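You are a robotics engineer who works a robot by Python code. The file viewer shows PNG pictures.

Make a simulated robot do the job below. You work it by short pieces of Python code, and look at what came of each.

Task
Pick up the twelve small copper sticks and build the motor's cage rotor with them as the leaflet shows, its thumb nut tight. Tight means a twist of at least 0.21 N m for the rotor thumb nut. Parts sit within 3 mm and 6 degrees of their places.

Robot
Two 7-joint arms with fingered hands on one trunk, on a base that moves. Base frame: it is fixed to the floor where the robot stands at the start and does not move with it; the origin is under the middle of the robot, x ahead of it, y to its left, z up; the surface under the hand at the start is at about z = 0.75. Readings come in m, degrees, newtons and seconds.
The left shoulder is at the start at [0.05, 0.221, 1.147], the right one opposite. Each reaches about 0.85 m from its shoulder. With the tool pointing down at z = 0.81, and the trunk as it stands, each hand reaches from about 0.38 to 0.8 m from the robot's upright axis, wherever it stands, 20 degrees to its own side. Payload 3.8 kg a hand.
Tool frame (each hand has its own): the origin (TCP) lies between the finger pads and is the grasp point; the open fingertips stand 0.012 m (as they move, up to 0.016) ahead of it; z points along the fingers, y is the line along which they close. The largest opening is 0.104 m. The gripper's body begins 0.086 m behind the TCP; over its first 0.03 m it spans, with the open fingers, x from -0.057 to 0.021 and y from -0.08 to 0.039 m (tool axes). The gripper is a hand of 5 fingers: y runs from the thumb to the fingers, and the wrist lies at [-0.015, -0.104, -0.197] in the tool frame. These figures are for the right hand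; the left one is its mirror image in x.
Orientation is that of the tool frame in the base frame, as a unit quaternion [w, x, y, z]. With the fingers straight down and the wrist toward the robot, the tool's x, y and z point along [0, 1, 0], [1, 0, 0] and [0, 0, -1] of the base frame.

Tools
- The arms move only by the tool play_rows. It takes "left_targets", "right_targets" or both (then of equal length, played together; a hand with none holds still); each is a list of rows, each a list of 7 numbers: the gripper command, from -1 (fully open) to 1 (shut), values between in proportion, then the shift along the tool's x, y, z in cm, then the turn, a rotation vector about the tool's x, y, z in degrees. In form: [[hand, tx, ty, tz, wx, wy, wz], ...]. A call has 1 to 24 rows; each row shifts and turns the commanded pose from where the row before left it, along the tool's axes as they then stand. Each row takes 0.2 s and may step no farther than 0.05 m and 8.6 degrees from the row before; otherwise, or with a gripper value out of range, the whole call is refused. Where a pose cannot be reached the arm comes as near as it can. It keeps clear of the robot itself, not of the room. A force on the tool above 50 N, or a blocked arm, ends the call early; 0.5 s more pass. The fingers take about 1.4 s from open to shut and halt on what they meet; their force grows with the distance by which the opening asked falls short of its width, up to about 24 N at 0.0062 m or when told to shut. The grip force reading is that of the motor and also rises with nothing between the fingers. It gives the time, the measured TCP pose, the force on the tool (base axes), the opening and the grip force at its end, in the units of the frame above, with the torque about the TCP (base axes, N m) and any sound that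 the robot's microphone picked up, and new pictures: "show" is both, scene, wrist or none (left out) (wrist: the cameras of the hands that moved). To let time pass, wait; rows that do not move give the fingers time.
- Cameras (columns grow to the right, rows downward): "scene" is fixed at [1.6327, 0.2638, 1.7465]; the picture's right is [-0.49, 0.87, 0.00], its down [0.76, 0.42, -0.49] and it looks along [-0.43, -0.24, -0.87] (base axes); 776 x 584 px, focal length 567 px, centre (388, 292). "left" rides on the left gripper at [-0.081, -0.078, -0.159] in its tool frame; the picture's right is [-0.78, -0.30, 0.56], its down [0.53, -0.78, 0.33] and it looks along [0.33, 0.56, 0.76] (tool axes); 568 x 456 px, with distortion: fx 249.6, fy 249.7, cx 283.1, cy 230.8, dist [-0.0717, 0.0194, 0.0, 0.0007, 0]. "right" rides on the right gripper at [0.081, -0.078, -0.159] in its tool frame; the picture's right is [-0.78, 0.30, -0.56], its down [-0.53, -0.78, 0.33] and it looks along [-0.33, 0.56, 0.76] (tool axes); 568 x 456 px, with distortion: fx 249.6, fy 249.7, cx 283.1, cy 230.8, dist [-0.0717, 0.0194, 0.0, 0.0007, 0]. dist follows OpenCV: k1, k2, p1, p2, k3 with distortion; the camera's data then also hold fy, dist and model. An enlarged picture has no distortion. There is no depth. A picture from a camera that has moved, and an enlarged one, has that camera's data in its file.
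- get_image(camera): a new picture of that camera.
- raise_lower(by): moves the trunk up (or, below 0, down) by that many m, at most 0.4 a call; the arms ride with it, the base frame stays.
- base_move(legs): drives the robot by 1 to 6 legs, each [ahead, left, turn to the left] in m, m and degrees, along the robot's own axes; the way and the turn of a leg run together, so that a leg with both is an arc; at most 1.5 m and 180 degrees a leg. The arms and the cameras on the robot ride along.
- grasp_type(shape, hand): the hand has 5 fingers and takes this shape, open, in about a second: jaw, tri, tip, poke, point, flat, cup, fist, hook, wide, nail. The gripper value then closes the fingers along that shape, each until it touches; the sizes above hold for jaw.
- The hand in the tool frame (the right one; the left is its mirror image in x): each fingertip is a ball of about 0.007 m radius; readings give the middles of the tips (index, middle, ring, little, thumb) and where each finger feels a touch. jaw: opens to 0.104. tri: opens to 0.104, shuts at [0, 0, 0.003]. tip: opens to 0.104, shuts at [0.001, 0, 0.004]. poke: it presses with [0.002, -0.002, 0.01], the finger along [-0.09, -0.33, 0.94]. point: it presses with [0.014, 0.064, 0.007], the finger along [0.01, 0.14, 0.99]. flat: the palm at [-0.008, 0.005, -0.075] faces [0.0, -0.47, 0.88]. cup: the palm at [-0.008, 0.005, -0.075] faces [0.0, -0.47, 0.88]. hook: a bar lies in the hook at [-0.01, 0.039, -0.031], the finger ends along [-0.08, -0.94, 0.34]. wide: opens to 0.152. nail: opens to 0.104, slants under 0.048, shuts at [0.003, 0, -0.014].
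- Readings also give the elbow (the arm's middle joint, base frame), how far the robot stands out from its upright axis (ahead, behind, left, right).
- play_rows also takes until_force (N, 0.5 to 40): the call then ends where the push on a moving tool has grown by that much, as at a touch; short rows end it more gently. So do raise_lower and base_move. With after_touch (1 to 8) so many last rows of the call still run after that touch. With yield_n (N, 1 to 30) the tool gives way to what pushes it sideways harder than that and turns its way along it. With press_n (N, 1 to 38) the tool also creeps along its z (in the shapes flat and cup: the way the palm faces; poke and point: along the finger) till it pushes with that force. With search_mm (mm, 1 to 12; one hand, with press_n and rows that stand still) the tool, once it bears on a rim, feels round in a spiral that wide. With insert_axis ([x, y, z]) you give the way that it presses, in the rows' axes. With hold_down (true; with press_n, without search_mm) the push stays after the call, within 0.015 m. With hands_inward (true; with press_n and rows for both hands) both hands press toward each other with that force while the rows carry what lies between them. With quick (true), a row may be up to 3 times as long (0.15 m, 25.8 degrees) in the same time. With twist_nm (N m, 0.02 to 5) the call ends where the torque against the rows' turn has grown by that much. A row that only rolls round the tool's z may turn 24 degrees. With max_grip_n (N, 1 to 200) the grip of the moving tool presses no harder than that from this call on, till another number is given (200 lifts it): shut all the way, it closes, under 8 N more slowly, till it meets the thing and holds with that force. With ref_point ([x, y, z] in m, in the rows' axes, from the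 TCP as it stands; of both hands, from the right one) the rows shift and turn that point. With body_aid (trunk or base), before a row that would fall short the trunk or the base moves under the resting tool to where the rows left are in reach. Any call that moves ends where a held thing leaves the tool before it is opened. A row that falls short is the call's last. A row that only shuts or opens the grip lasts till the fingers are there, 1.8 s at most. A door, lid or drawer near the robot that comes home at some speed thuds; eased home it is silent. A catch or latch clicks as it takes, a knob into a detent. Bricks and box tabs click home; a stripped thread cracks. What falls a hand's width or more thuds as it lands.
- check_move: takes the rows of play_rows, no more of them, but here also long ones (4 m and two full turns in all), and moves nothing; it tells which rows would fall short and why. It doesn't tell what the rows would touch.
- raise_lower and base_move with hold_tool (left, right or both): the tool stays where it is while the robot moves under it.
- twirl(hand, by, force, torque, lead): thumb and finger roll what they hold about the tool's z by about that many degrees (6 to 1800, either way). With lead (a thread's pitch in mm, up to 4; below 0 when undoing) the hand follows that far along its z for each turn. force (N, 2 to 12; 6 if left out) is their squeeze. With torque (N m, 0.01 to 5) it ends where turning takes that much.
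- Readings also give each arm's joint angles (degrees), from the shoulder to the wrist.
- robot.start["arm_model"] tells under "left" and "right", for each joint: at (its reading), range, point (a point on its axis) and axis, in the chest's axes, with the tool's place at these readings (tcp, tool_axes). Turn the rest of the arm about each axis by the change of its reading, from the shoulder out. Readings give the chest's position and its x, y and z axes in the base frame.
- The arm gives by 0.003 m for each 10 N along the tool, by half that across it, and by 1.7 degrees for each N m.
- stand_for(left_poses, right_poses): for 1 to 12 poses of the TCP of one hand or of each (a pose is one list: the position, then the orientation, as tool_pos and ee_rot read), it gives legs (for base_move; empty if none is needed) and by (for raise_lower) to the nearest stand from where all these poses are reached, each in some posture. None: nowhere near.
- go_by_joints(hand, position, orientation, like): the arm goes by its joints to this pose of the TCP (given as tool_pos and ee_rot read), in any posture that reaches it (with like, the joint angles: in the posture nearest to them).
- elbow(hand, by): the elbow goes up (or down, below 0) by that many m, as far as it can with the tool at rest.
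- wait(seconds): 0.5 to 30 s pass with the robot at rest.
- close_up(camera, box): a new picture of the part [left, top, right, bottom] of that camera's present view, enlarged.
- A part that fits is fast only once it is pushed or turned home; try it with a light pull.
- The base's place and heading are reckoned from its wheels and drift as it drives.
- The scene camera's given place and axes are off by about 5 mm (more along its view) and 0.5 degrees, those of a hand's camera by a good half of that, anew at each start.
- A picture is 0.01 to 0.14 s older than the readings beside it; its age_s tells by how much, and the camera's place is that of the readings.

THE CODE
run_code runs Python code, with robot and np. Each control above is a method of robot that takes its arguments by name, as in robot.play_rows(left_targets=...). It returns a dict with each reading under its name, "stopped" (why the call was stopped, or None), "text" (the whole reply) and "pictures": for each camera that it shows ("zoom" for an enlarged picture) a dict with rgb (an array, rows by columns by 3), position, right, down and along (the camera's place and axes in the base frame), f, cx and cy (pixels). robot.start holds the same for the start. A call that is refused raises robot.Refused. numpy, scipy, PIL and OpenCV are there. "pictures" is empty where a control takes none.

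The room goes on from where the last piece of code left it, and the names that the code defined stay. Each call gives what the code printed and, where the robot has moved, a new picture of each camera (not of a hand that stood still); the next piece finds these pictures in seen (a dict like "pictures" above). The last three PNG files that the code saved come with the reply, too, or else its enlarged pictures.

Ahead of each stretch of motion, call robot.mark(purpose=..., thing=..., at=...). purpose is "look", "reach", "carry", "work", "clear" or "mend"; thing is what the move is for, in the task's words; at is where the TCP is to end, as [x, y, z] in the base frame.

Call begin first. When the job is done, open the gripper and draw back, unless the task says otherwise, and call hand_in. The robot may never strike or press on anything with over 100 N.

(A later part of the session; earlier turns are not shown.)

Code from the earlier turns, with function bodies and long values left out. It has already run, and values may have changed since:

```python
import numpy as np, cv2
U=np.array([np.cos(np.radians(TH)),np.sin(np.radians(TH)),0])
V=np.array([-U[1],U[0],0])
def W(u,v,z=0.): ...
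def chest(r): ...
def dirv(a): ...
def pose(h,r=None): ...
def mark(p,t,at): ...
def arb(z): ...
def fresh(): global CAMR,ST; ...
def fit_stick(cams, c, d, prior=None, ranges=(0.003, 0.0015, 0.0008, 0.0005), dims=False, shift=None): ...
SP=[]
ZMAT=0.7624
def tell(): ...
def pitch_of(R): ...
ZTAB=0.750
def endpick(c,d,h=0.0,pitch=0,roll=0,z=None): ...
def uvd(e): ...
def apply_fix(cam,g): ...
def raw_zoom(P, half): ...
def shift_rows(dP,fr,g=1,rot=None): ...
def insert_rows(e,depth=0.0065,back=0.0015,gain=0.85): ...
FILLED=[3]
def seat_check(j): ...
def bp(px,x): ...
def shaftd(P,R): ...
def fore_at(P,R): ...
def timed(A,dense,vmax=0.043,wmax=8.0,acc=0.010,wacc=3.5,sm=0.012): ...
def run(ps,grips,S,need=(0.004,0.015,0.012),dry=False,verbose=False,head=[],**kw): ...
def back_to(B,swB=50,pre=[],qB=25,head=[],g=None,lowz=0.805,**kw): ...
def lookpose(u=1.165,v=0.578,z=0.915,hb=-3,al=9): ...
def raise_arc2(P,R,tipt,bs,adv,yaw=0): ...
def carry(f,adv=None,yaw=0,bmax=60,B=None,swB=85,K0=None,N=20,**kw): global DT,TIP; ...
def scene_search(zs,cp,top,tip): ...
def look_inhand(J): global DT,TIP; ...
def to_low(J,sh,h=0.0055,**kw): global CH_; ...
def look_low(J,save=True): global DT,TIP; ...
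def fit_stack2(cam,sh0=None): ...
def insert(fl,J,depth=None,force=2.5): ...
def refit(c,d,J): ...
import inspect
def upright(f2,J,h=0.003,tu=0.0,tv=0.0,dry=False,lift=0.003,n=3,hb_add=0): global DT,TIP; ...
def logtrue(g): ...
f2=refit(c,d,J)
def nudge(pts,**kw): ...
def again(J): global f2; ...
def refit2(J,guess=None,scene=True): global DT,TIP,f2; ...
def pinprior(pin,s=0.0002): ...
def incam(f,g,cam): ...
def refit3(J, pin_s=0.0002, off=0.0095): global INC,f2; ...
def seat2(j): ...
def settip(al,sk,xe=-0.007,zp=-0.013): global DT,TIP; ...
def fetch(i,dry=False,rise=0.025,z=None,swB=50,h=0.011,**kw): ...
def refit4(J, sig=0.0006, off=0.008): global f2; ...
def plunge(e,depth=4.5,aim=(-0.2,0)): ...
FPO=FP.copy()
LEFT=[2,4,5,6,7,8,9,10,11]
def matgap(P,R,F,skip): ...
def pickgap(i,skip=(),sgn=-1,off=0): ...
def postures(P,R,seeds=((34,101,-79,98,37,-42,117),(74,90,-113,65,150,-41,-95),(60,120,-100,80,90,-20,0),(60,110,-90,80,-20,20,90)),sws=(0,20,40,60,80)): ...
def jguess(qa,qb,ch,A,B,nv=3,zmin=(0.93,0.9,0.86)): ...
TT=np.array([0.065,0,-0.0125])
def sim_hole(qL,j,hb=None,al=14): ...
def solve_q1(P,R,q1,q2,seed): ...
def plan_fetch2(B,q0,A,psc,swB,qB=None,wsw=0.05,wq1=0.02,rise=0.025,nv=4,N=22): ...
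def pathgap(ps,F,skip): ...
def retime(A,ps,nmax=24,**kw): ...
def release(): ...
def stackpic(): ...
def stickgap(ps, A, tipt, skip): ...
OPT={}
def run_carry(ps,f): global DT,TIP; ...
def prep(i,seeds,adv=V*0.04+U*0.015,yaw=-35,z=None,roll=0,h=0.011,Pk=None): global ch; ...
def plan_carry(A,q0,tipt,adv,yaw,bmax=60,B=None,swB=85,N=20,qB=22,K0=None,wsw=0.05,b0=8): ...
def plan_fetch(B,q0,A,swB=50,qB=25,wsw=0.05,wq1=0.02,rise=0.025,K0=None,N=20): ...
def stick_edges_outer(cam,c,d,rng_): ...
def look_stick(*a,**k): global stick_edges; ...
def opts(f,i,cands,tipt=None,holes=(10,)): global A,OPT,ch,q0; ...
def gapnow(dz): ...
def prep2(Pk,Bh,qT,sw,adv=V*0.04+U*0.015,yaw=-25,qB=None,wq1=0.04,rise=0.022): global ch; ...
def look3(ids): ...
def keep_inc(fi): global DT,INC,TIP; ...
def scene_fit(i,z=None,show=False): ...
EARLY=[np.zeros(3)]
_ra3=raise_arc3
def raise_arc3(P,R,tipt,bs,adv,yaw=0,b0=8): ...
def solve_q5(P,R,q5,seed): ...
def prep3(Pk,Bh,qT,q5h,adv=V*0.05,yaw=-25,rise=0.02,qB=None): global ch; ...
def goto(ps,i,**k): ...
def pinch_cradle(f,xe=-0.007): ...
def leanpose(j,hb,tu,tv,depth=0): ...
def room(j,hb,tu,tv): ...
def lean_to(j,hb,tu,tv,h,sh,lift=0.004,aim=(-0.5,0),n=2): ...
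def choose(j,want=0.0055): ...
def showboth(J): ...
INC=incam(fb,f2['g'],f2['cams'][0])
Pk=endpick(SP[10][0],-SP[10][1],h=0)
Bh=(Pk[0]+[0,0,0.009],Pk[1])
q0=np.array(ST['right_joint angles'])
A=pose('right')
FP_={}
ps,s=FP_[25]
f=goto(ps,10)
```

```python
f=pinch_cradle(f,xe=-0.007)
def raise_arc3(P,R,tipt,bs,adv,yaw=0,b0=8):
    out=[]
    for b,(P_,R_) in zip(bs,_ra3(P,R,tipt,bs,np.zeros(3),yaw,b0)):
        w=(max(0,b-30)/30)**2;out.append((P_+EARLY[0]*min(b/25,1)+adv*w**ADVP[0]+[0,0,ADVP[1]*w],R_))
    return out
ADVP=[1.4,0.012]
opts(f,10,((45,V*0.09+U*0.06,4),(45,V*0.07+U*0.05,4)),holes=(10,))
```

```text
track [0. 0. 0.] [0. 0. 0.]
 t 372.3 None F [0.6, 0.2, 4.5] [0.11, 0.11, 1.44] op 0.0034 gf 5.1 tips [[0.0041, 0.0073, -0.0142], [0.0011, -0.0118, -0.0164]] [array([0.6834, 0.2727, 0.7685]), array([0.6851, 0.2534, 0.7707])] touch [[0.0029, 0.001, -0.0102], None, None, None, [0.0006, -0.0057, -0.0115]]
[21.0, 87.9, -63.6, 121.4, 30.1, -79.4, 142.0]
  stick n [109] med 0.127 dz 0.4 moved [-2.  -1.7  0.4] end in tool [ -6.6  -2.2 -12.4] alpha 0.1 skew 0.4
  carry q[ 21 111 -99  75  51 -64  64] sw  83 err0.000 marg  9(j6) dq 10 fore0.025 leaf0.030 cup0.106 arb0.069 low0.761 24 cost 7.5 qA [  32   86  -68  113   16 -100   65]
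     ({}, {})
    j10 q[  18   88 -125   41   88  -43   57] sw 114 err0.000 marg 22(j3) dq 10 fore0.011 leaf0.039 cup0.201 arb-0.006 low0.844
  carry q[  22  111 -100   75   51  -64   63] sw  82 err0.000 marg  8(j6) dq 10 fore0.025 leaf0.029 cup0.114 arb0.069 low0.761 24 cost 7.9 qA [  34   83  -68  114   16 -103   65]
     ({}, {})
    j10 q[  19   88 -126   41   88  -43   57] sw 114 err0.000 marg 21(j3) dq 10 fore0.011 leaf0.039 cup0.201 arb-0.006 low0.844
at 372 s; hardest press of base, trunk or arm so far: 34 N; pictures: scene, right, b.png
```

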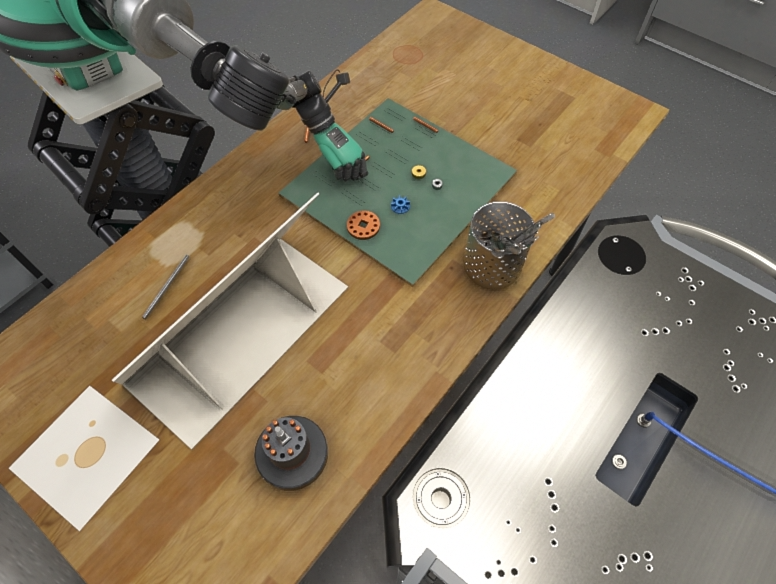

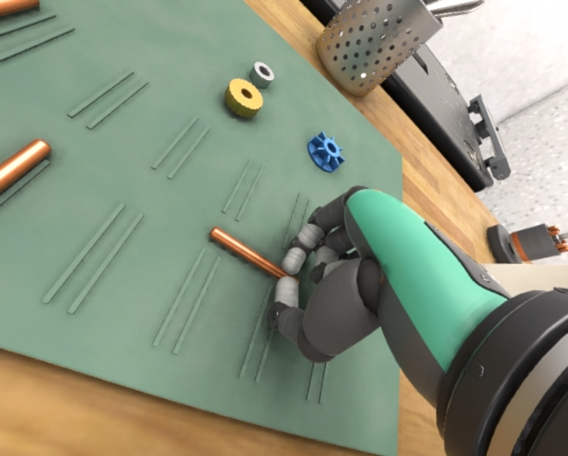

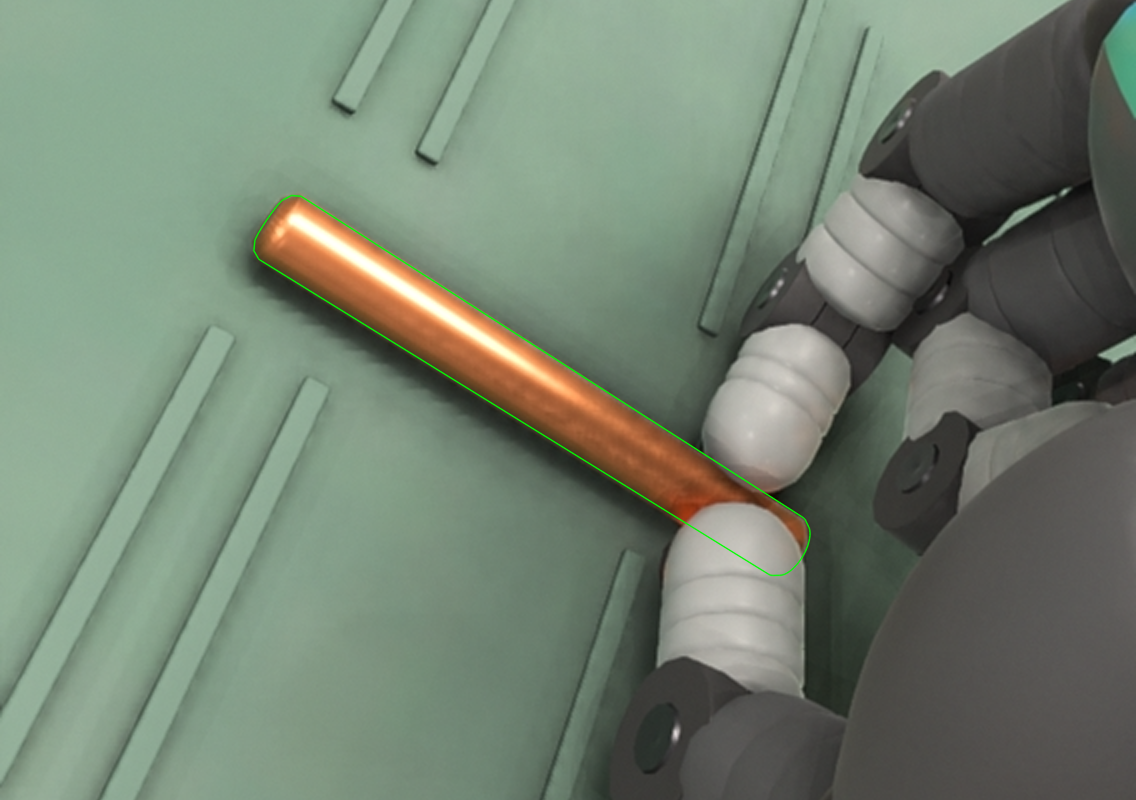

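```python
run_carry(OPT[1][0][:24],f);tell();LEFT.remove(10);print(ST['right_joint angles']);J=10;fi=look_inhand(J);keep_inc(fi)
to_low(10,fi['g']['sh'],h=0.005,dry=True)
```

```text
q[  22  111 -100   75   51  -64   63] sw  82 err0.000 marg  8(j6) dq 10 fore0.025 leaf0.029 cup0.114 arb0.069 low0.761 24
  track [ 4.088  -2.5796  3.1175] [-0.0512 -0.1798 -0.0179]
 t 377.5 None F [-0.4, -1.1, -0.4] None op 0.0027 gf 5.1 tips [[0.0043, 0.0063, -0.0139], [0.0023, -0.0115, -0.0148]] [array([1.1613, 0.5846, 0.9793]), array([1.1598, 0.5669, 0.9814])] touch [[0.0008, 0.0006, -0.0096], None, None, None, [0.0011, -0.0055, -0.0096]]
[21.7, 112.4, -99.8, 76.5, 50.7, -63.9, 63.6]
  inhand [123, 67] med 0.045 sc 0.39 tip [63.4 -3.3  3.9] top [ -6.8  -2.9 -11.9] a 12.7 sk -0.3 stack [1.2 1.7 3.2] [58, 55, 23] 0.023 op 0.0027
   shifted [123, 67] 0.021 minus two-view: tip [-0.94 -0.37  0.01] top [-0.68 -0.24  0.02] [-0.22  0.53 -0.03]
   wrist-only [123] 0.011 minus two-view: tip [-1.55 -0.6   0.01] top [-0.4  -0.13  0.07] [0. 0. 0.]
   top [ -6.7  -3.2 -12.5] a 12.5 sk -0.4 rv [ 0.18 -0.12 -0.37]
  j10 hb -6 al 18 roll 0 depth 5.5 fore 0.046 reach 0.592 tilt -5.5 0.2
  shaft gap fingers 0.0120 stick 0.0142
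q[  27   94 -133   50   75  -35   68] sw 113 err0.000 marg 14(j3) dq  5 fore0.025 leaf0.034 cup0.198 arb0.010 low0.865 11
NOT RUN
at 378 s; hardest press of base, trunk or arm so far: 34 N; pictures: scene, right, b.png
```

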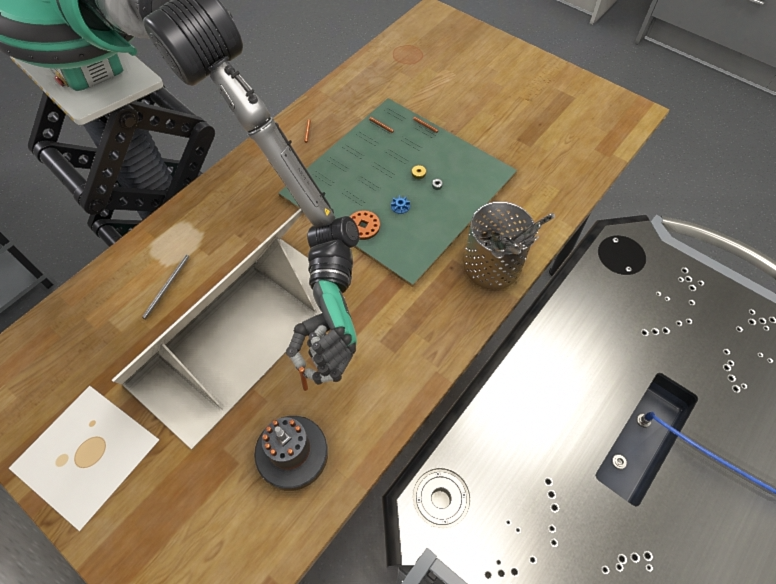

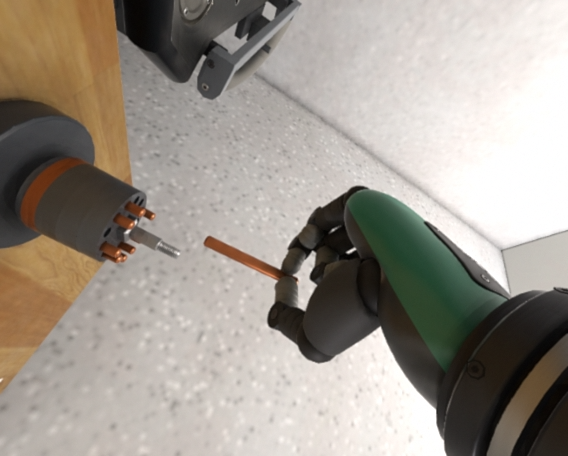

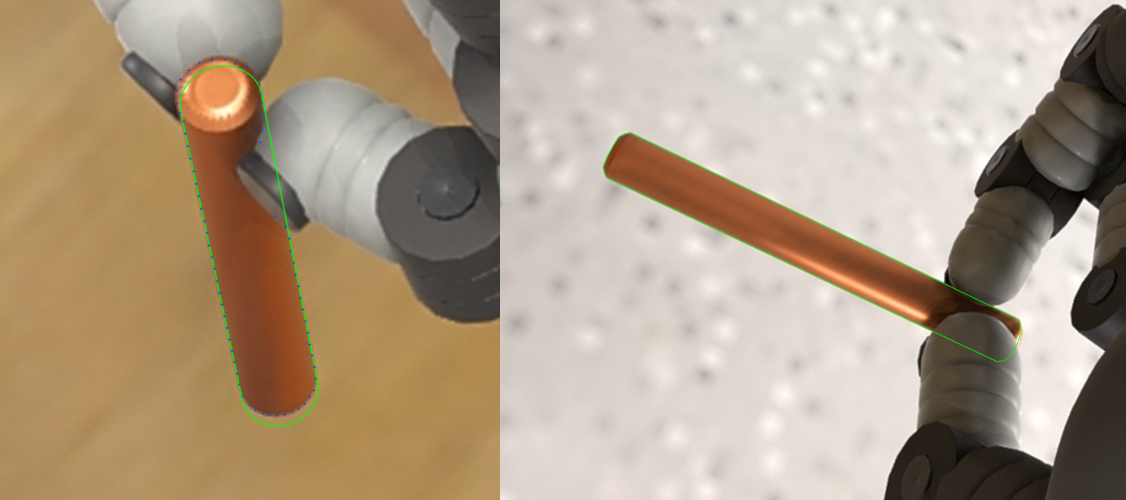

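```python
exec(inspect.getsource(choose).replace("(d[0]+5.5)","(d[0]+4.6)")) if False else None
to_low(10,fi['g']['sh'],h=0.0045);tell();print(ST['right_joint angles']);refit4(J);print(gapnow((0,5,7,8,9,10)))
```

```text
j10 hb -6 al 18 roll 0 depth 5.5 fore 0.046 reach 0.592 tilt -5.5 0.2
  shaft gap fingers 0.0116 stick 0.0142
q[  27   94 -133   50   76  -35   68] sw 113 err0.000 marg 14(j3) dq  5 fore0.024 leaf0.034 cup0.198 arb0.010 low0.865 11
  track [ 3.1051 -0.7727  2.5117] [ 0.0019 -0.1875  0.1049]
 t 380.3 None F [-0.2, -0.5, -0.1] None op 0.0027 gf 4.9 tips [[0.0043, 0.0063, -0.0139], [0.0023, -0.0115, -0.0148]] [array([1.262 , 0.6043, 0.913 ]), array([1.26  , 0.5866, 0.9152])] touch [[0.0011, 0.0005, -0.0102], None, None, None, [0.0014, -0.0059, -0.0107]]
[24.8, 93.6, -132.3, 49.7, 76.5, -34.9, 67.7]
  carried [0.32 0.57 4.12] | wrist [103] 0.029 [0.48 0.12 4.17] | both [104, 23] 0.037 [1.13 0.36 4.08] | tilt [-5.4 -0.1] top moved [ 0.   -0.05  0.06] [ 0.03 -0.04  0.03] [47, 51, 20]
  true-cmd [ 5.82 -0.55  6.09] sh [2.72 0.22 3.58]
[np.float64(11.4), np.float64(7.8), np.float64(6.6), np.float64(6.0), np.float64(5.3), np.float64(4.7)]
at 380 s; hardest press of base, trunk or arm so far: 34 N; pictures: scene, right, b.png
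```

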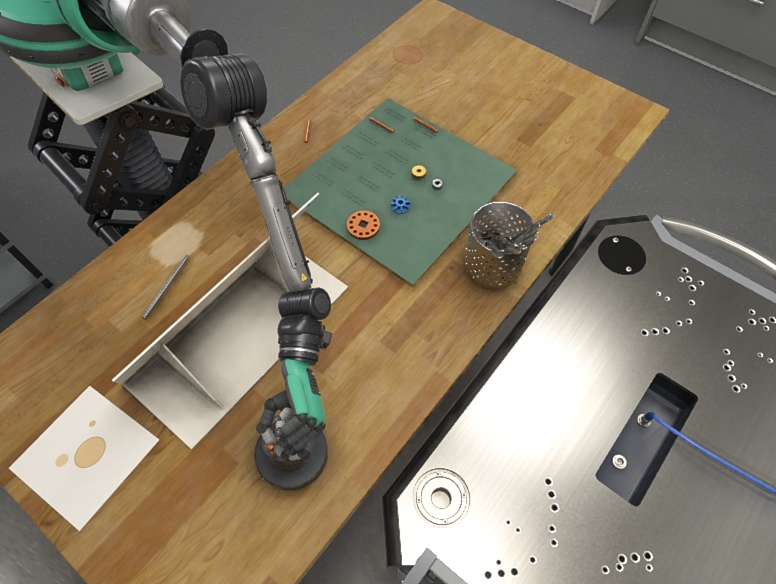

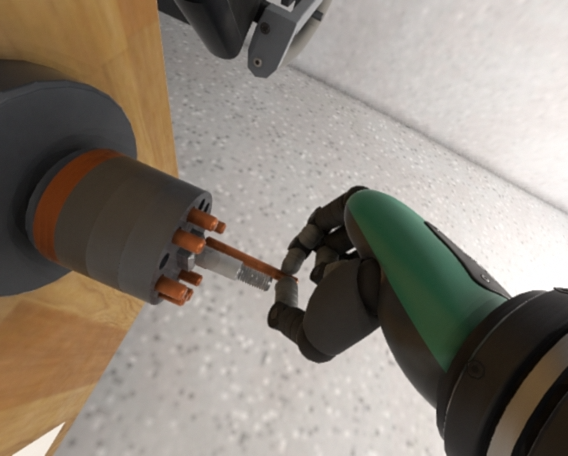

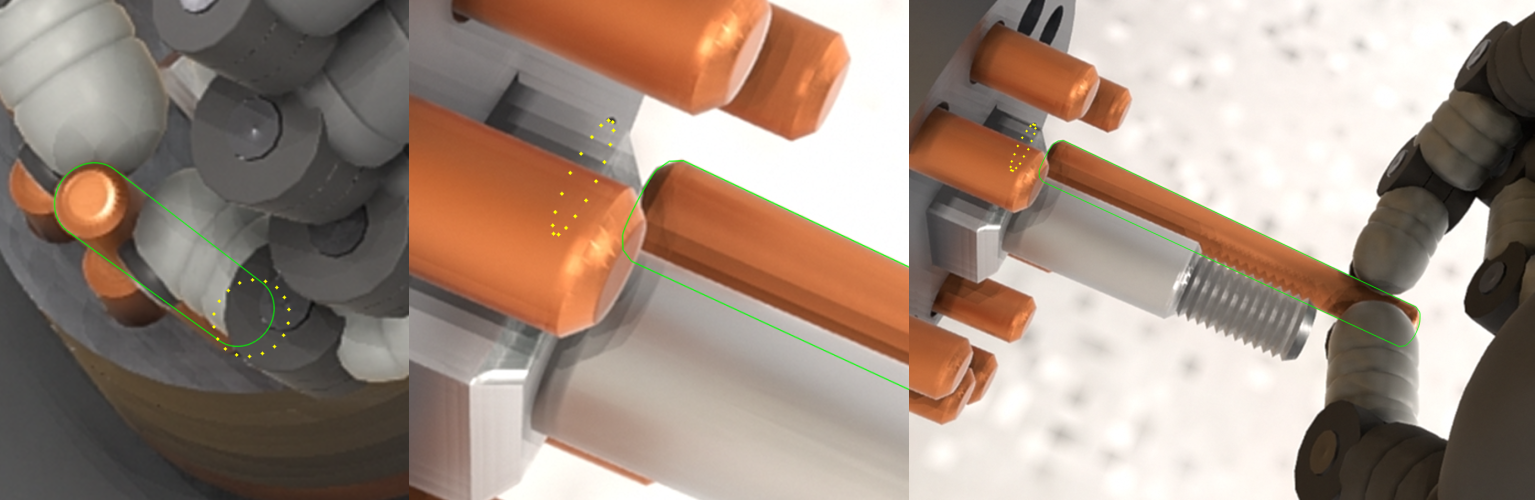

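```python
def center(J,e,h=2.0,aim=(-0.35,0)):
    global INC
    zw,zs,zt=f2['cams'];fb=fit_stick([zw,zs],f2['c'],f2['d'],ranges=(0.001,0.0006,0.0004));INC=incam(fb,f2['g'],zw)
    du,dv,dz=aim[0]-e[0],aim[1]-e[1],h-e[2];mark('carry','copper stick to its hole',pose('right')[0]+(U*du+V*dv+[0,0,dz])/1000)
    nudge([(du*0.67,dv*0.67,dz*0.5),(du,dv,dz)]);refit4(J)
center(10,uvd(f2['errb']))
```

```text
track [ 5.5793 -0.4938  3.4243] [-0.0783 -0.2397  0.141 ]
 t 380.8 None F [0.3, 0.9, 0.3] None op 0.0027 gf 4.8 tips [[0.0043, 0.0063, -0.0139], [0.0023, -0.0115, -0.0148]] [array([1.263 , 0.6042, 0.9118]), array([1.261 , 0.5865, 0.914 ])] touch [[0.0008, 0.0005, -0.0108], None, None, None, [0.0006, -0.0059, -0.0101]]
  carried [ 0.21 -0.01  2.67] | wrist [96] 0.025 [ 0.19 -0.02  2.54] | both [95, 21] 0.027 [ 0.16 -0.02  2.57] | tilt [-4.9  0. ] top moved [ 0.02  0.04 -0.13] [-0.07 -0.   -0.1 ] [45, 50, 23]
  true-cmd [ 6.37 -0.53  6.98] sh [ 0.79 -0.03  3.55]
at 381 s; hardest press of base, trunk or arm so far: 34 N; pictures: scene, b.png
```

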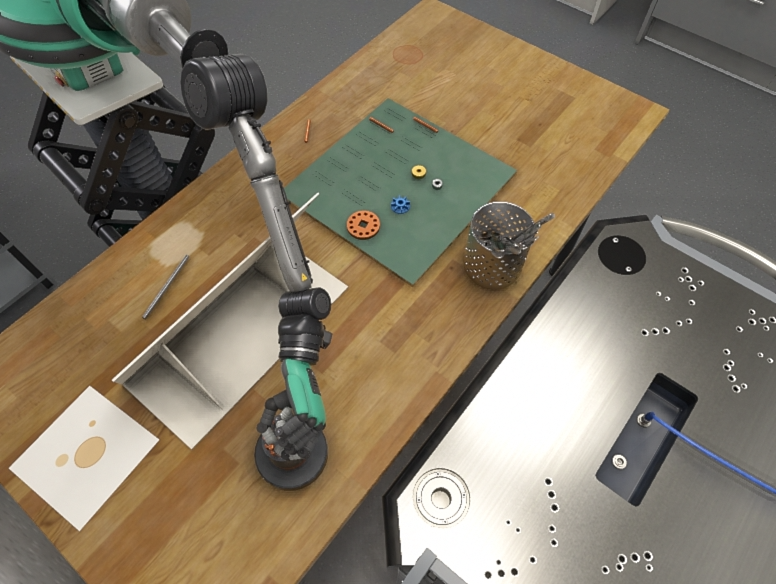

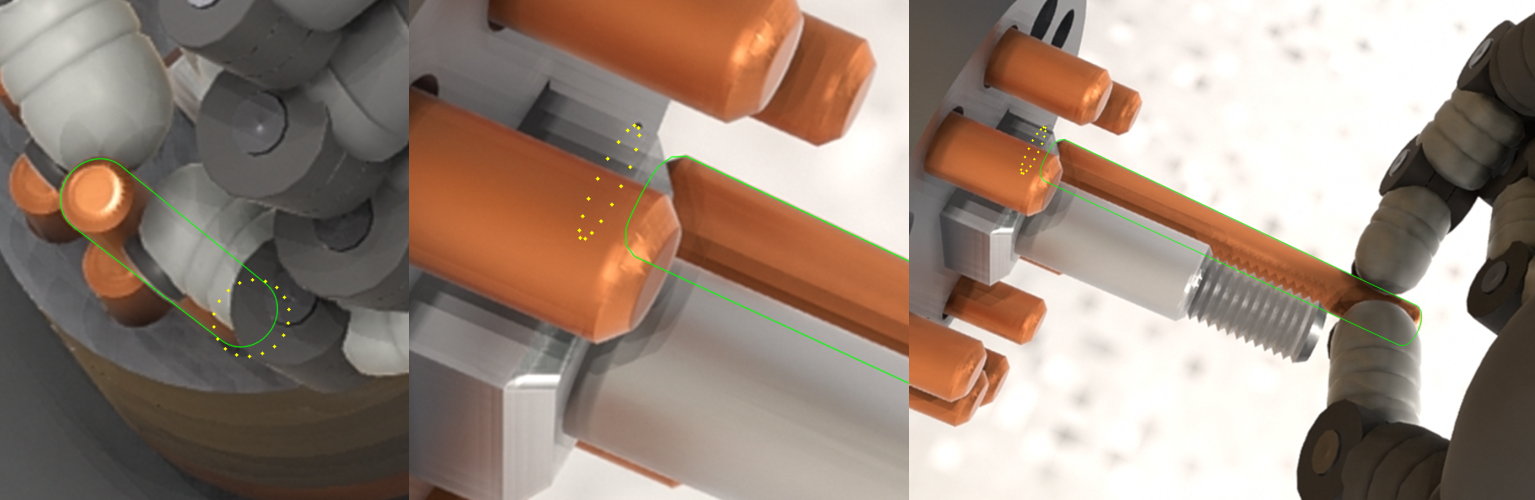

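```python
def plunge2(e,depth=4.5,aim=-0.3):
    du,dv=aim-e[0],-e[1];tot=e[2]+depth;z1=max(e[2]-1.0,0.5);mark('work','copper stick into its hole',pose('right')[0]-[0,0,tot/1000])
    nudge([(du,dv,-z1),(du-0.05,dv,-(z1+tot)/2),(du-0.2,dv,-tot)]);refit4(J)
plunge2(uvd(f2['errb']))
```

```text
track [ 3.0309 -0.5801  2.9305] [-0.0168 -0.3329  0.0577]
 t 381.7 None F [-0.7, 0.3, 0.3] None op 0.0027 gf 5.2 tips [[0.0043, 0.0063, -0.0139], [0.0023, -0.0115, -0.0148]] [array([1.2598, 0.6042, 0.9042]), array([1.2577, 0.5865, 0.9064])] touch [[0.0013, 0.0017, -0.0104], None, None, None, [0.0008, -0.0065, -0.01]]
  carried [-1.    0.54 -3.95] | wrist [103] 0.031 [-0.99  0.37 -4.24] | both [104, 23] 0.052 [-0.67  0.49 -4.25] | tilt [-4.9 -0.1] top moved [ 0.05  0.07 -0.3 ] [-0.13 -0.01 -0.26] [46, 56, 21]
  true-cmd [ 5.87 -0.32  7.55] sh [2.84 0.26 4.62]
at 382 s; hardest press of base, trunk or arm so far: 34 N; pictures: scene, right, b.png
```

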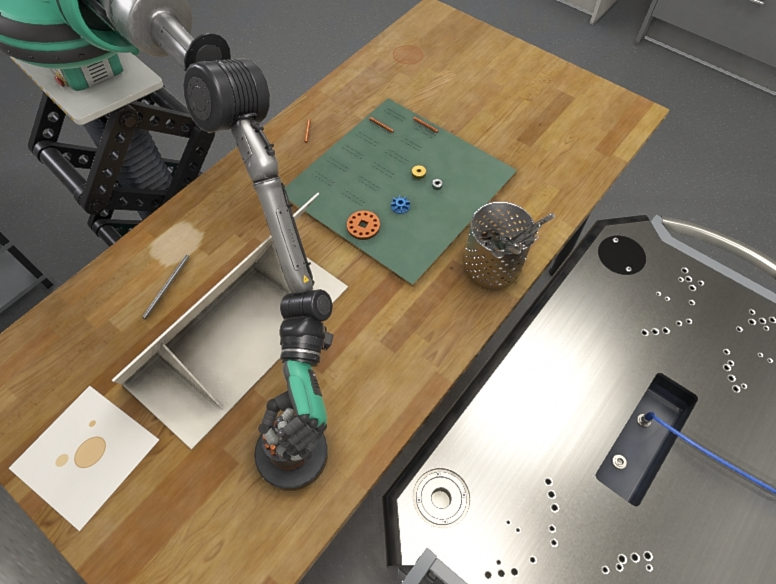

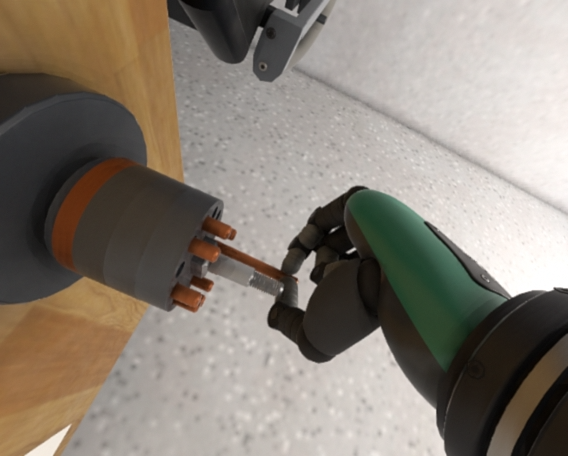

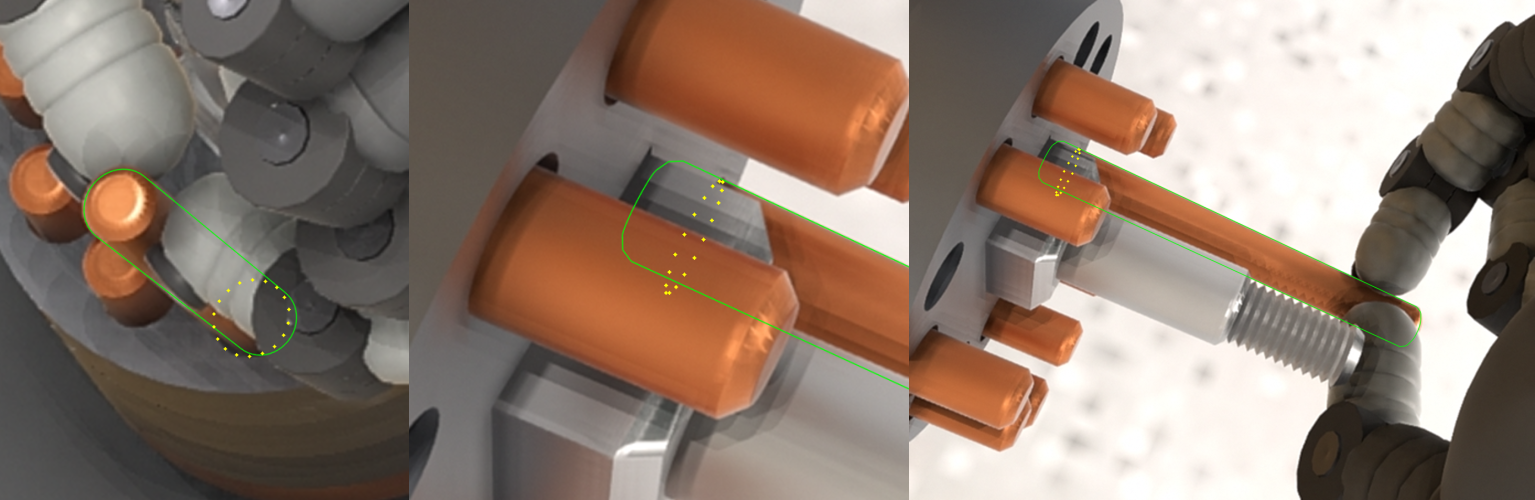

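```python
FILLED.append(10);g=release();tell();ch=chest(ST);ADVP=[1.0,0.0]
SP[11]=[W(0.526,0.2282,ZMAT+0.0039),dirv(87.7)]
print(ZTAB);SP[2]=[W(0.638,0.089,ZTAB+0.0039),dirv(33)];scene_fit(2,z=ZTAB,show=True)
for i,z in ((11,None),(9,None),(2,ZTAB)):
    print(i);postures(*endpick(SP[i][0],-SP[i][1],h=0,z=z),sws=(0,15,30,45,60))
g=seat2(None)
```

```text
track [ 3.066  -0.7564  3.0767] [-0.0197 -0.3172  0.0634]
 t 382.9 None F [-0.6, -0.3, -0.1] [0.15, -0.08, 0.08] op 0.0167 gf 0.2 tips [[0.0034, 0.0143, -0.014], [0.0029, -0.016, -0.0164]] [array([1.2608, 0.612 , 0.9053]), array([1.2556, 0.582 , 0.9065])] touch None
0.75
2 [79] 0.161 [0.6378 0.0883] 34.8 moved [-0.2 -0.7 -0. ]
11
   sw 0 [ -9  70 -12  98  58 -31  12] marg 46 fore 0.096 leaf 0.249 cup 0.285 arb 0.589 low 0.762
   sw 15 [ 13  81 -43  98  56 -22  25] marg 46 fore 0.111 leaf 0.249 cup 0.285 arb 0.589 low 0.762
   sw 29 [  98   81 -135   98   46  -14   47] marg 12 fore 0.144 leaf 0.249 cup 0.285 arb 0.589 low 0.762
   sw 44 [-59 109  12  98   7  -9  98] marg 7 fore 0.187 leaf 0.249 cup 0.285 arb 0.589 low 0.762
   sw 59 [-56 121   0  98 -42 -12 157] marg 10 fore 0.230 leaf 0.249 cup 0.285 arb 0.589 low 0.762
9
   sw 0 [ 31  67 -45  70  86 -32 -17] marg 68 fore 0.109 leaf 0.302 cup 0.224 arb 0.615 low 0.762
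   sw 0 [ 31  67 -45  70 -94  32 163] marg 9 fore 0.109 leaf 0.302 cup 0.224 arb 0.615 low 0.762
   sw 15 [ 53  71 -77  70  99 -24 -17] marg 65 fore 0.125 leaf 0.302 cup 0.224 arb 0.615 low 0.762
   sw 15 [ 53  71 -77  70 -81  24 163] marg 9 fore 0.125 leaf 0.302 cup 0.224 arb 0.615 low 0.762
   sw 29 [  80   70 -115   70  119  -16  -25] marg 32 fore 0.154 leaf 0.302 cup 0.224 arb 0.615 low 0.762
   sw 29 [  80   70 -115   70  -61   16  155] marg 17 fore 0.154 leaf 0.302 cup 0.224 arb 0.615 low 0.762
   sw 44 [  98   64 -143   70  157  -10  -51] marg 4 fore 0.189 leaf 0.302 cup 0.224 arb 0.615 low 0.762
   sw 44 [  98   64 -143   70  -23   10  129] marg 4 fore 0.189 leaf 0.302 cup 0.224 arb 0.615 low 0.762
2
   sw 0 [ 28  74 -79 133   4 -85 125] marg 11 fore 0.100 leaf 0.245 cup 0.320 arb 0.624 low 0.750
   sw 14 [  75   71 -129  133   10  -83  138] marg 11 fore 0.139 leaf 0.245 cup 0.314 arb 0.624 low 0.750
   sw 24 [  90   64 -146  133   14  -81  146] marg 1 fore 0.176 leaf 0.245 cup 0.323 arb 0.624 low 0.750
at 383 s; hardest press of base, trunk or arm so far: 34 N; pictures: scene, right, c.png, b.png
```

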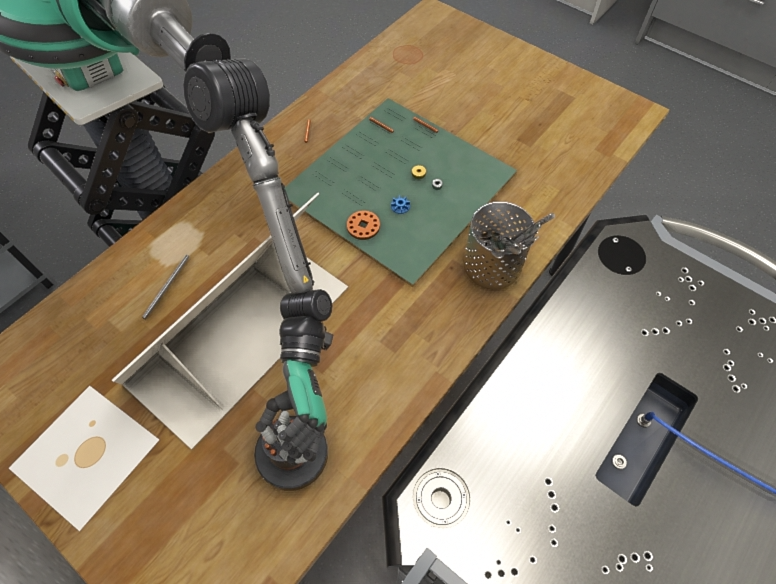

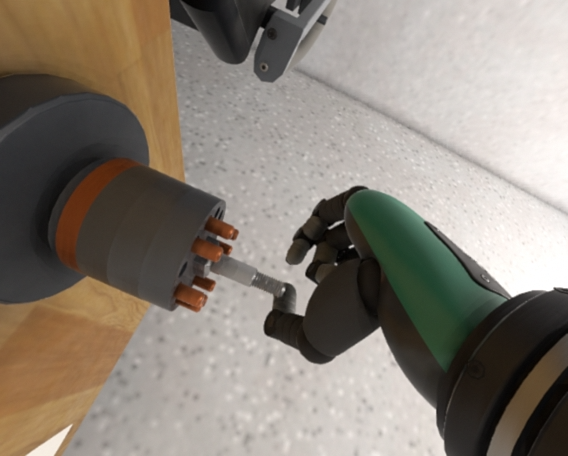

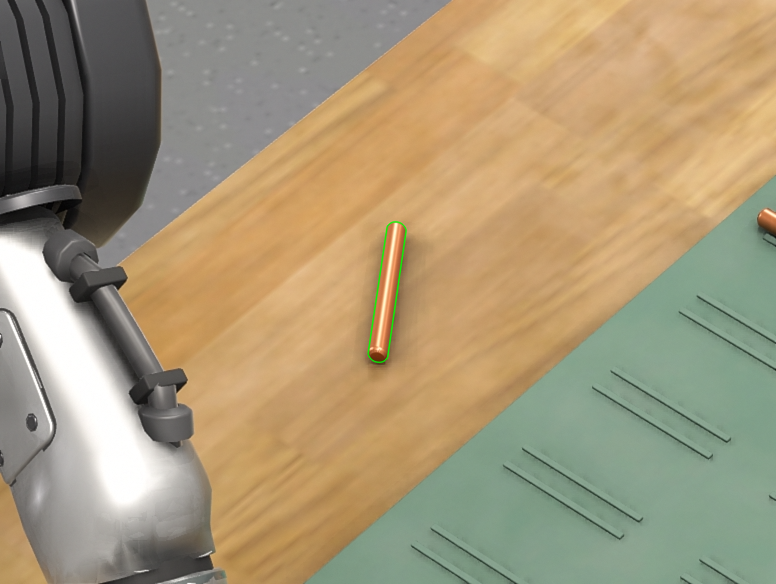

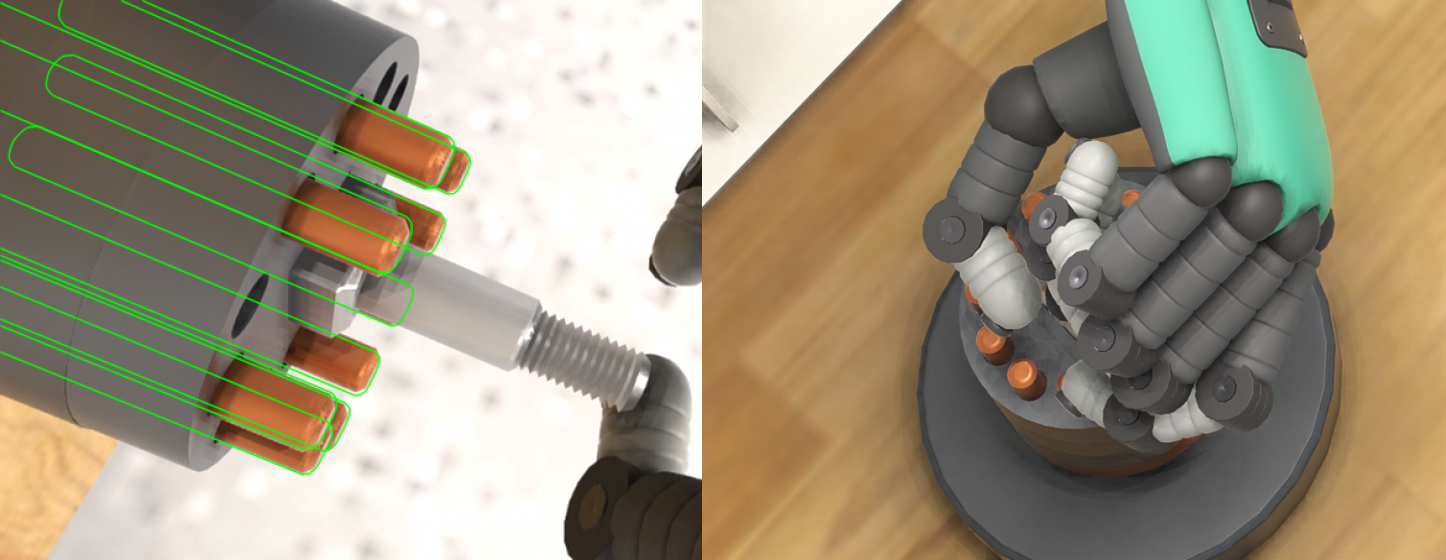

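```python
Pk=endpick(SP[11][0],-SP[11][1],h=0);Bh=(Pk[0]+[0,0,0.011],Pk[1]);q0=np.array(ST['right_joint angles']);A=pose('right')
ps,s=plan_fetch(Bh,q0,A,25,qB=20,wq1=0.05,rise=0.022);print(pathgap(ps,FPO,[]),[round(np.linalg.norm(a[0]-b[0])*1000) for a,b in zip(ps[:-1],ps[1:])])
for yaw,adv in ((-15,V*0.08+U*0.04),(-25,V*0.10+U*0.06)):
    psc,sc=plan_carry(Pk,s['q'],TT,adv,yaw,b0=20);print('   ',stickgap(psc,Pk,TT,[11]))
```

```text
fetch q[ 37  85 -68 100  56 -20  30] sw  20 err0.000 marg 16(j3) dq  8 fore0.025 leaf0.028 cup0.100 arb0.007 low0.773 24 cost 14.7
{11: 9.0} [18, 27, 40, 43, 43, 43, 43, 43, 43, 43, 43, 43, 43, 43, 43, 43, 43, 43, 43, 42, 32, 19, 10]
  carry q[  23  112 -100   76   51  -64   63] sw  81 err0.000 marg  9(j6) dq 13 fore0.028 leaf0.030 cup0.091 arb0.069 low0.763 25 cost 11.4 qA [ 35  75 -69 114  -4 -90  48]
    ({}, {})
  carry q[  22  112 -100   76   51  -64   63] sw  81 err0.000 marg  9(j6) dq 13 fore0.027 leaf0.030 cup0.091 arb0.069 low0.763 25 cost 10.4 qA [ 35  75 -68 113   1 -96  52]
    ({}, {})
at 383 s; hardest press of base, trunk or arm so far: 34 N; pictures: none, as the robot has not moved
```

```python
f=goto(ps,11)
```

```text
q[ 37  85 -68 100  56 -20  30] sw  20 err0.000 marg 16(j3) dq  8 fore0.025 leaf0.028 cup0.100 arb0.007 low0.773 24
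  track [ 2.1309 -1.3746 -1.6846] [ 0.1468 -0.3297  0.0394]
 t 388.1 None F [-0.4, 0.3, 0.0] None op 0.0167 gf 0.2 tips [[0.0034, 0.0143, -0.014], [0.0029, -0.016, -0.0164]] [array([0.5102, 0.2548, 0.7808]), array([0.5405, 0.254 , 0.7831])] touch None
[28.2, 84.1, -58.4, 99.5, 56.8, -21.2, 28.2] [1.0714, -0.7729, 1.1999]
  stick n [118] med 0.070 dz 0.5 moved [-0.3 -0.2  0.5] end in tool [-6.4 -1.9 -0. ] alpha -0.2 skew -0.6
at 388 s; hardest press of base, trunk or arm so far: 34 N; pictures: scene, right, b.png
```

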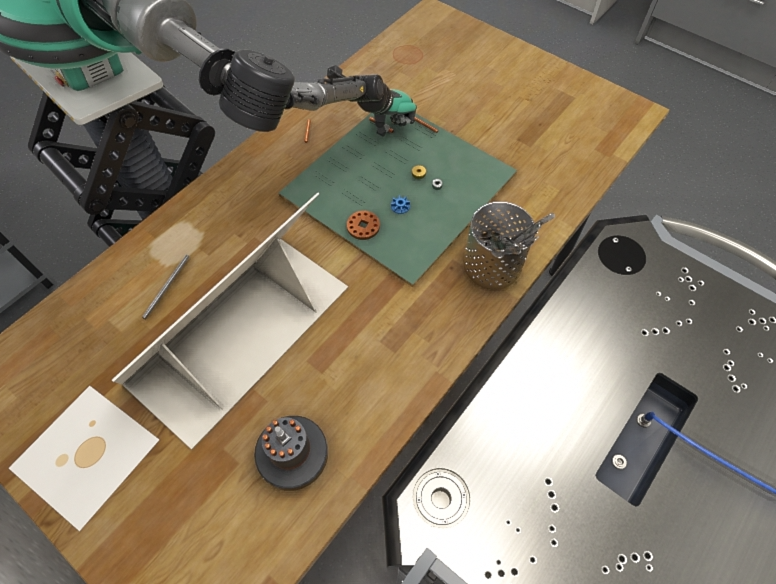

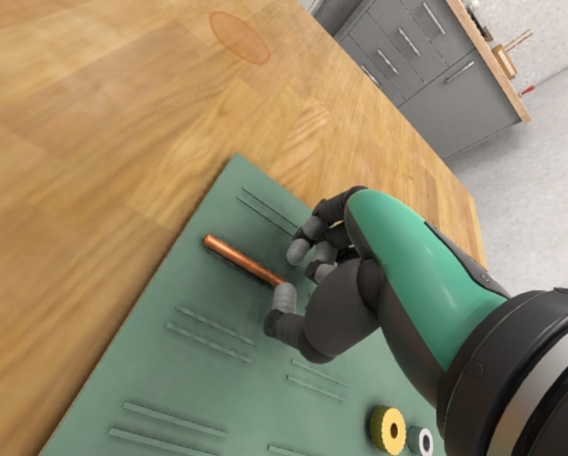

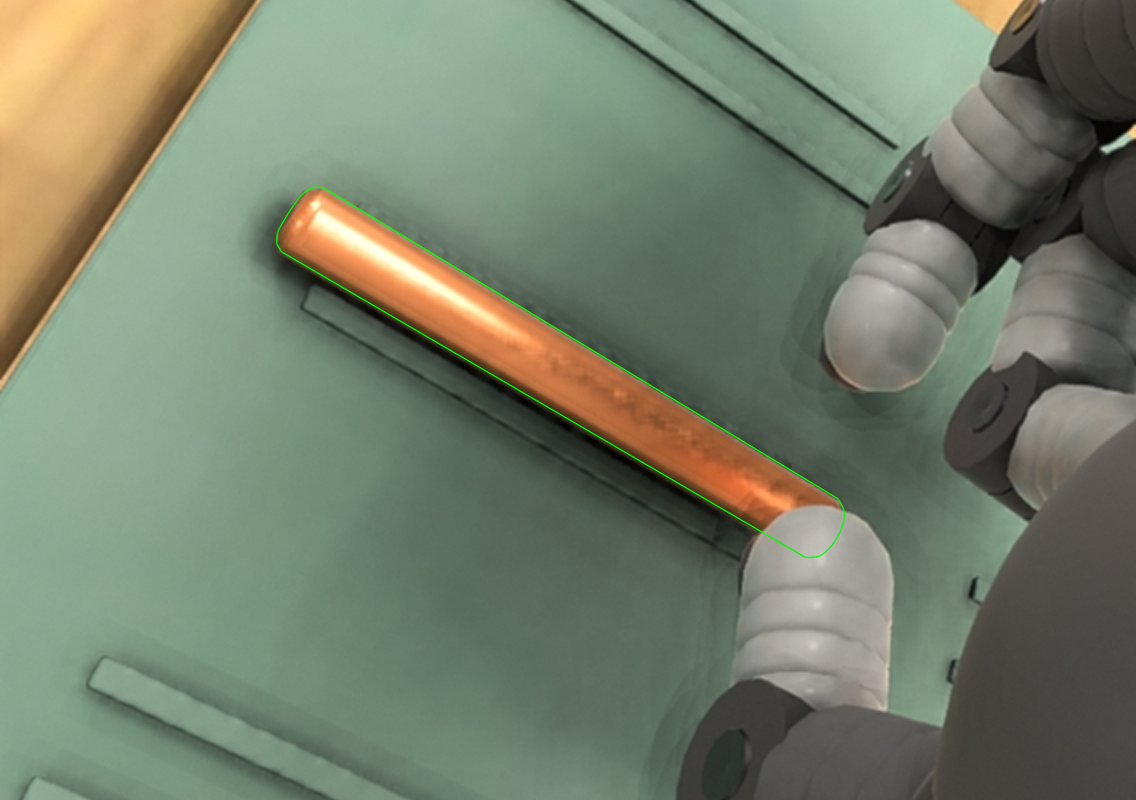

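```python
f=pinch_cradle(f,xe=-0.0068);ADVP=[1.3,0.008]
opts(f,11,((-20,V*0.08+U*0.045,20),),holes=(0,))
```

```text
track [0. 0. 0.] [0. 0. 0.]
 t 391.9 None F [-0.2, 1.1, 4.0] [-0.42, 0.36, 1.41] op 0.0036 gf 5.0 tips [[0.0045, 0.0073, -0.0134], [0.0034, -0.0111, -0.0152]] [array([0.5183, 0.254 , 0.7692]), array([0.5368, 0.2543, 0.771 ])] touch [[0.0036, 0.0042, -0.0089], None, None, None, [0.001, -0.0065, -0.0101]]
[27.5, 82.7, -58.7, 98.0, 55.1, -20.4, 28.9]
  stick n [107] med 0.092 dz 0.7 moved [0.6 0.1 0.7] end in tool [ -5.9  -1.4 -11.2] alpha -0.3 skew -0.6
  carry q[ 14 111 -95  76  54 -62  65] sw  86 err0.000 marg  9(j6) dq 13 fore0.031 leaf0.030 cup0.095 arb0.069 low0.762 25 cost 11.1 qA [ 28  72 -59 114  -4 -95  46]
     ({}, {})
    j0 q[  12   89 -116   43   81  -43   59] sw 110 err0.000 marg 31(j3) dq  7 fore0.013 leaf0.039 cup0.200 arb0.004 low0.846
at 392 s; hardest press of base, trunk or arm so far: 34 N; pictures: scene, right, b.png
```

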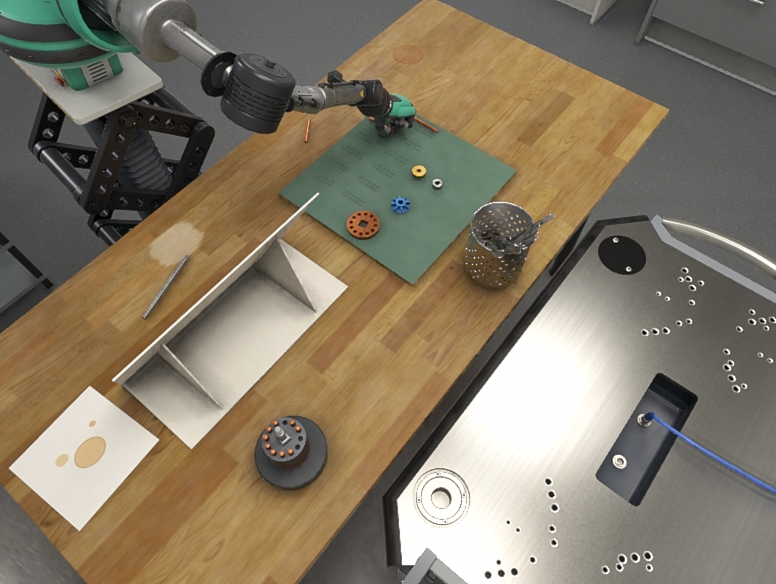

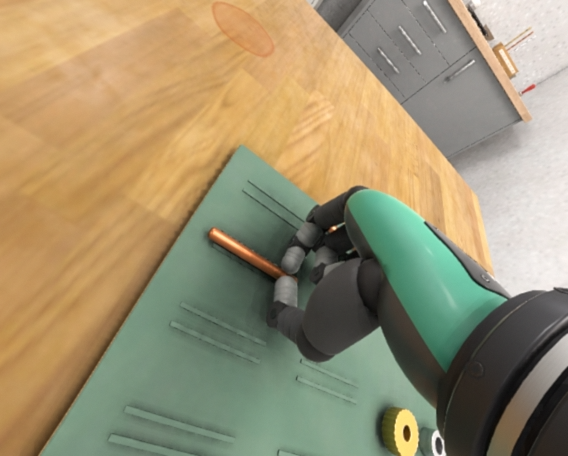

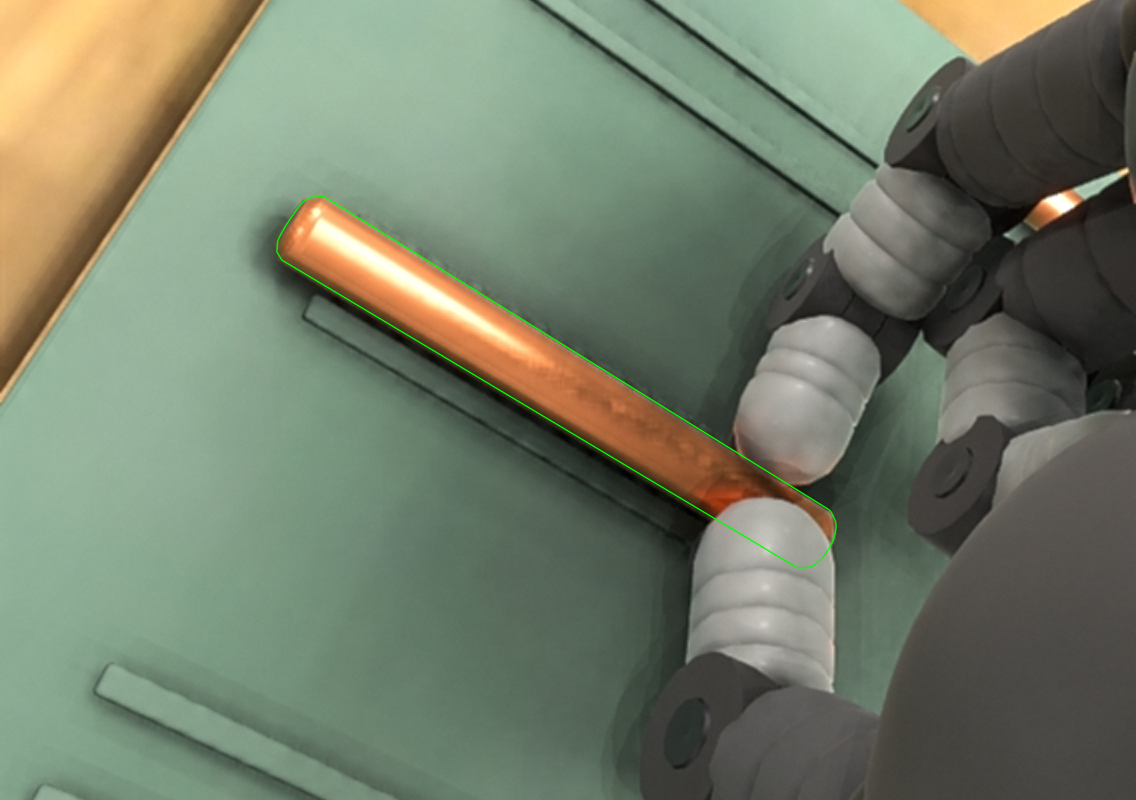

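```python
run_carry(OPT[0][0][:24],f);tell();LEFT.remove(11);print(ST['right_joint angles']);J=0;fi=look_inhand(J);keep_inc(fi)
to_low(0,fi['g']['sh'],h=0.0045,dry=True)
```

```text
q[ 14 111 -94  76  54 -63  65] sw  85 err0.000 marg  9(j6) dq 13 fore0.031 leaf0.030 cup0.095 arb0.075 low0.762 24
  track [ 3.2434  0.497  -3.    ] [-0.1379  0.3189  0.275 ]
 t 397.3 None F [-0.7, 0.6, -1.0] None op 0.0021 gf 4.9 tips [[0.004, 0.0068, -0.0137], [0.0028, -0.0112, -0.0162]] [array([1.1519, 0.5888, 0.9715]), array([1.1489, 0.5709, 0.9732])] touch [[0.0011, 0.0019, -0.0091], None, None, None, [0.0001, -0.0055, -0.0092]]
[14.2, 111.1, -94.8, 75.5, 53.6, -62.0, 64.8]
  inhand [122, 83] med 0.045 sc 0.43 tip [61.1 -3.7 15.8] top [ -5.2  -2.6 -12.3] a 23.1 sk -0.9 stack [1.4 2.3 3.6] [51, 52, 24] 0.019 op 0.0021
   shifted [122, 85] 0.026 minus two-view: tip [-0.1   0.02 -0.03] top [-0.73 -0.32 -0.18] [-0.07  0.31  0.06]
   wrist-only [122] 0.010 minus two-view: tip [ 0.05  0.06 -0.03] top [-0.91 -0.37 -0.25] [0. 0. 0.]
   top [ -4.9  -2.9 -13. ] a 23.6 sk -0.6 rv [ 0.17 -0.06 -0.34]
  j0 hb -7 al 29 roll 0 depth 5.5 fore 0.074 reach 0.588 tilt -5.5 0.1
  shaft gap fingers 0.0115 stick 0.0161
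q[  23  100 -123   53   82  -30   62] sw 106 err0.000 marg 24(j3) dq  8 fore0.043 leaf0.036 cup0.190 arb0.008 low0.898 9
NOT RUN
at 397 s; hardest press of base, trunk or arm so far: 34 N; pictures: scene, right, b.png
```

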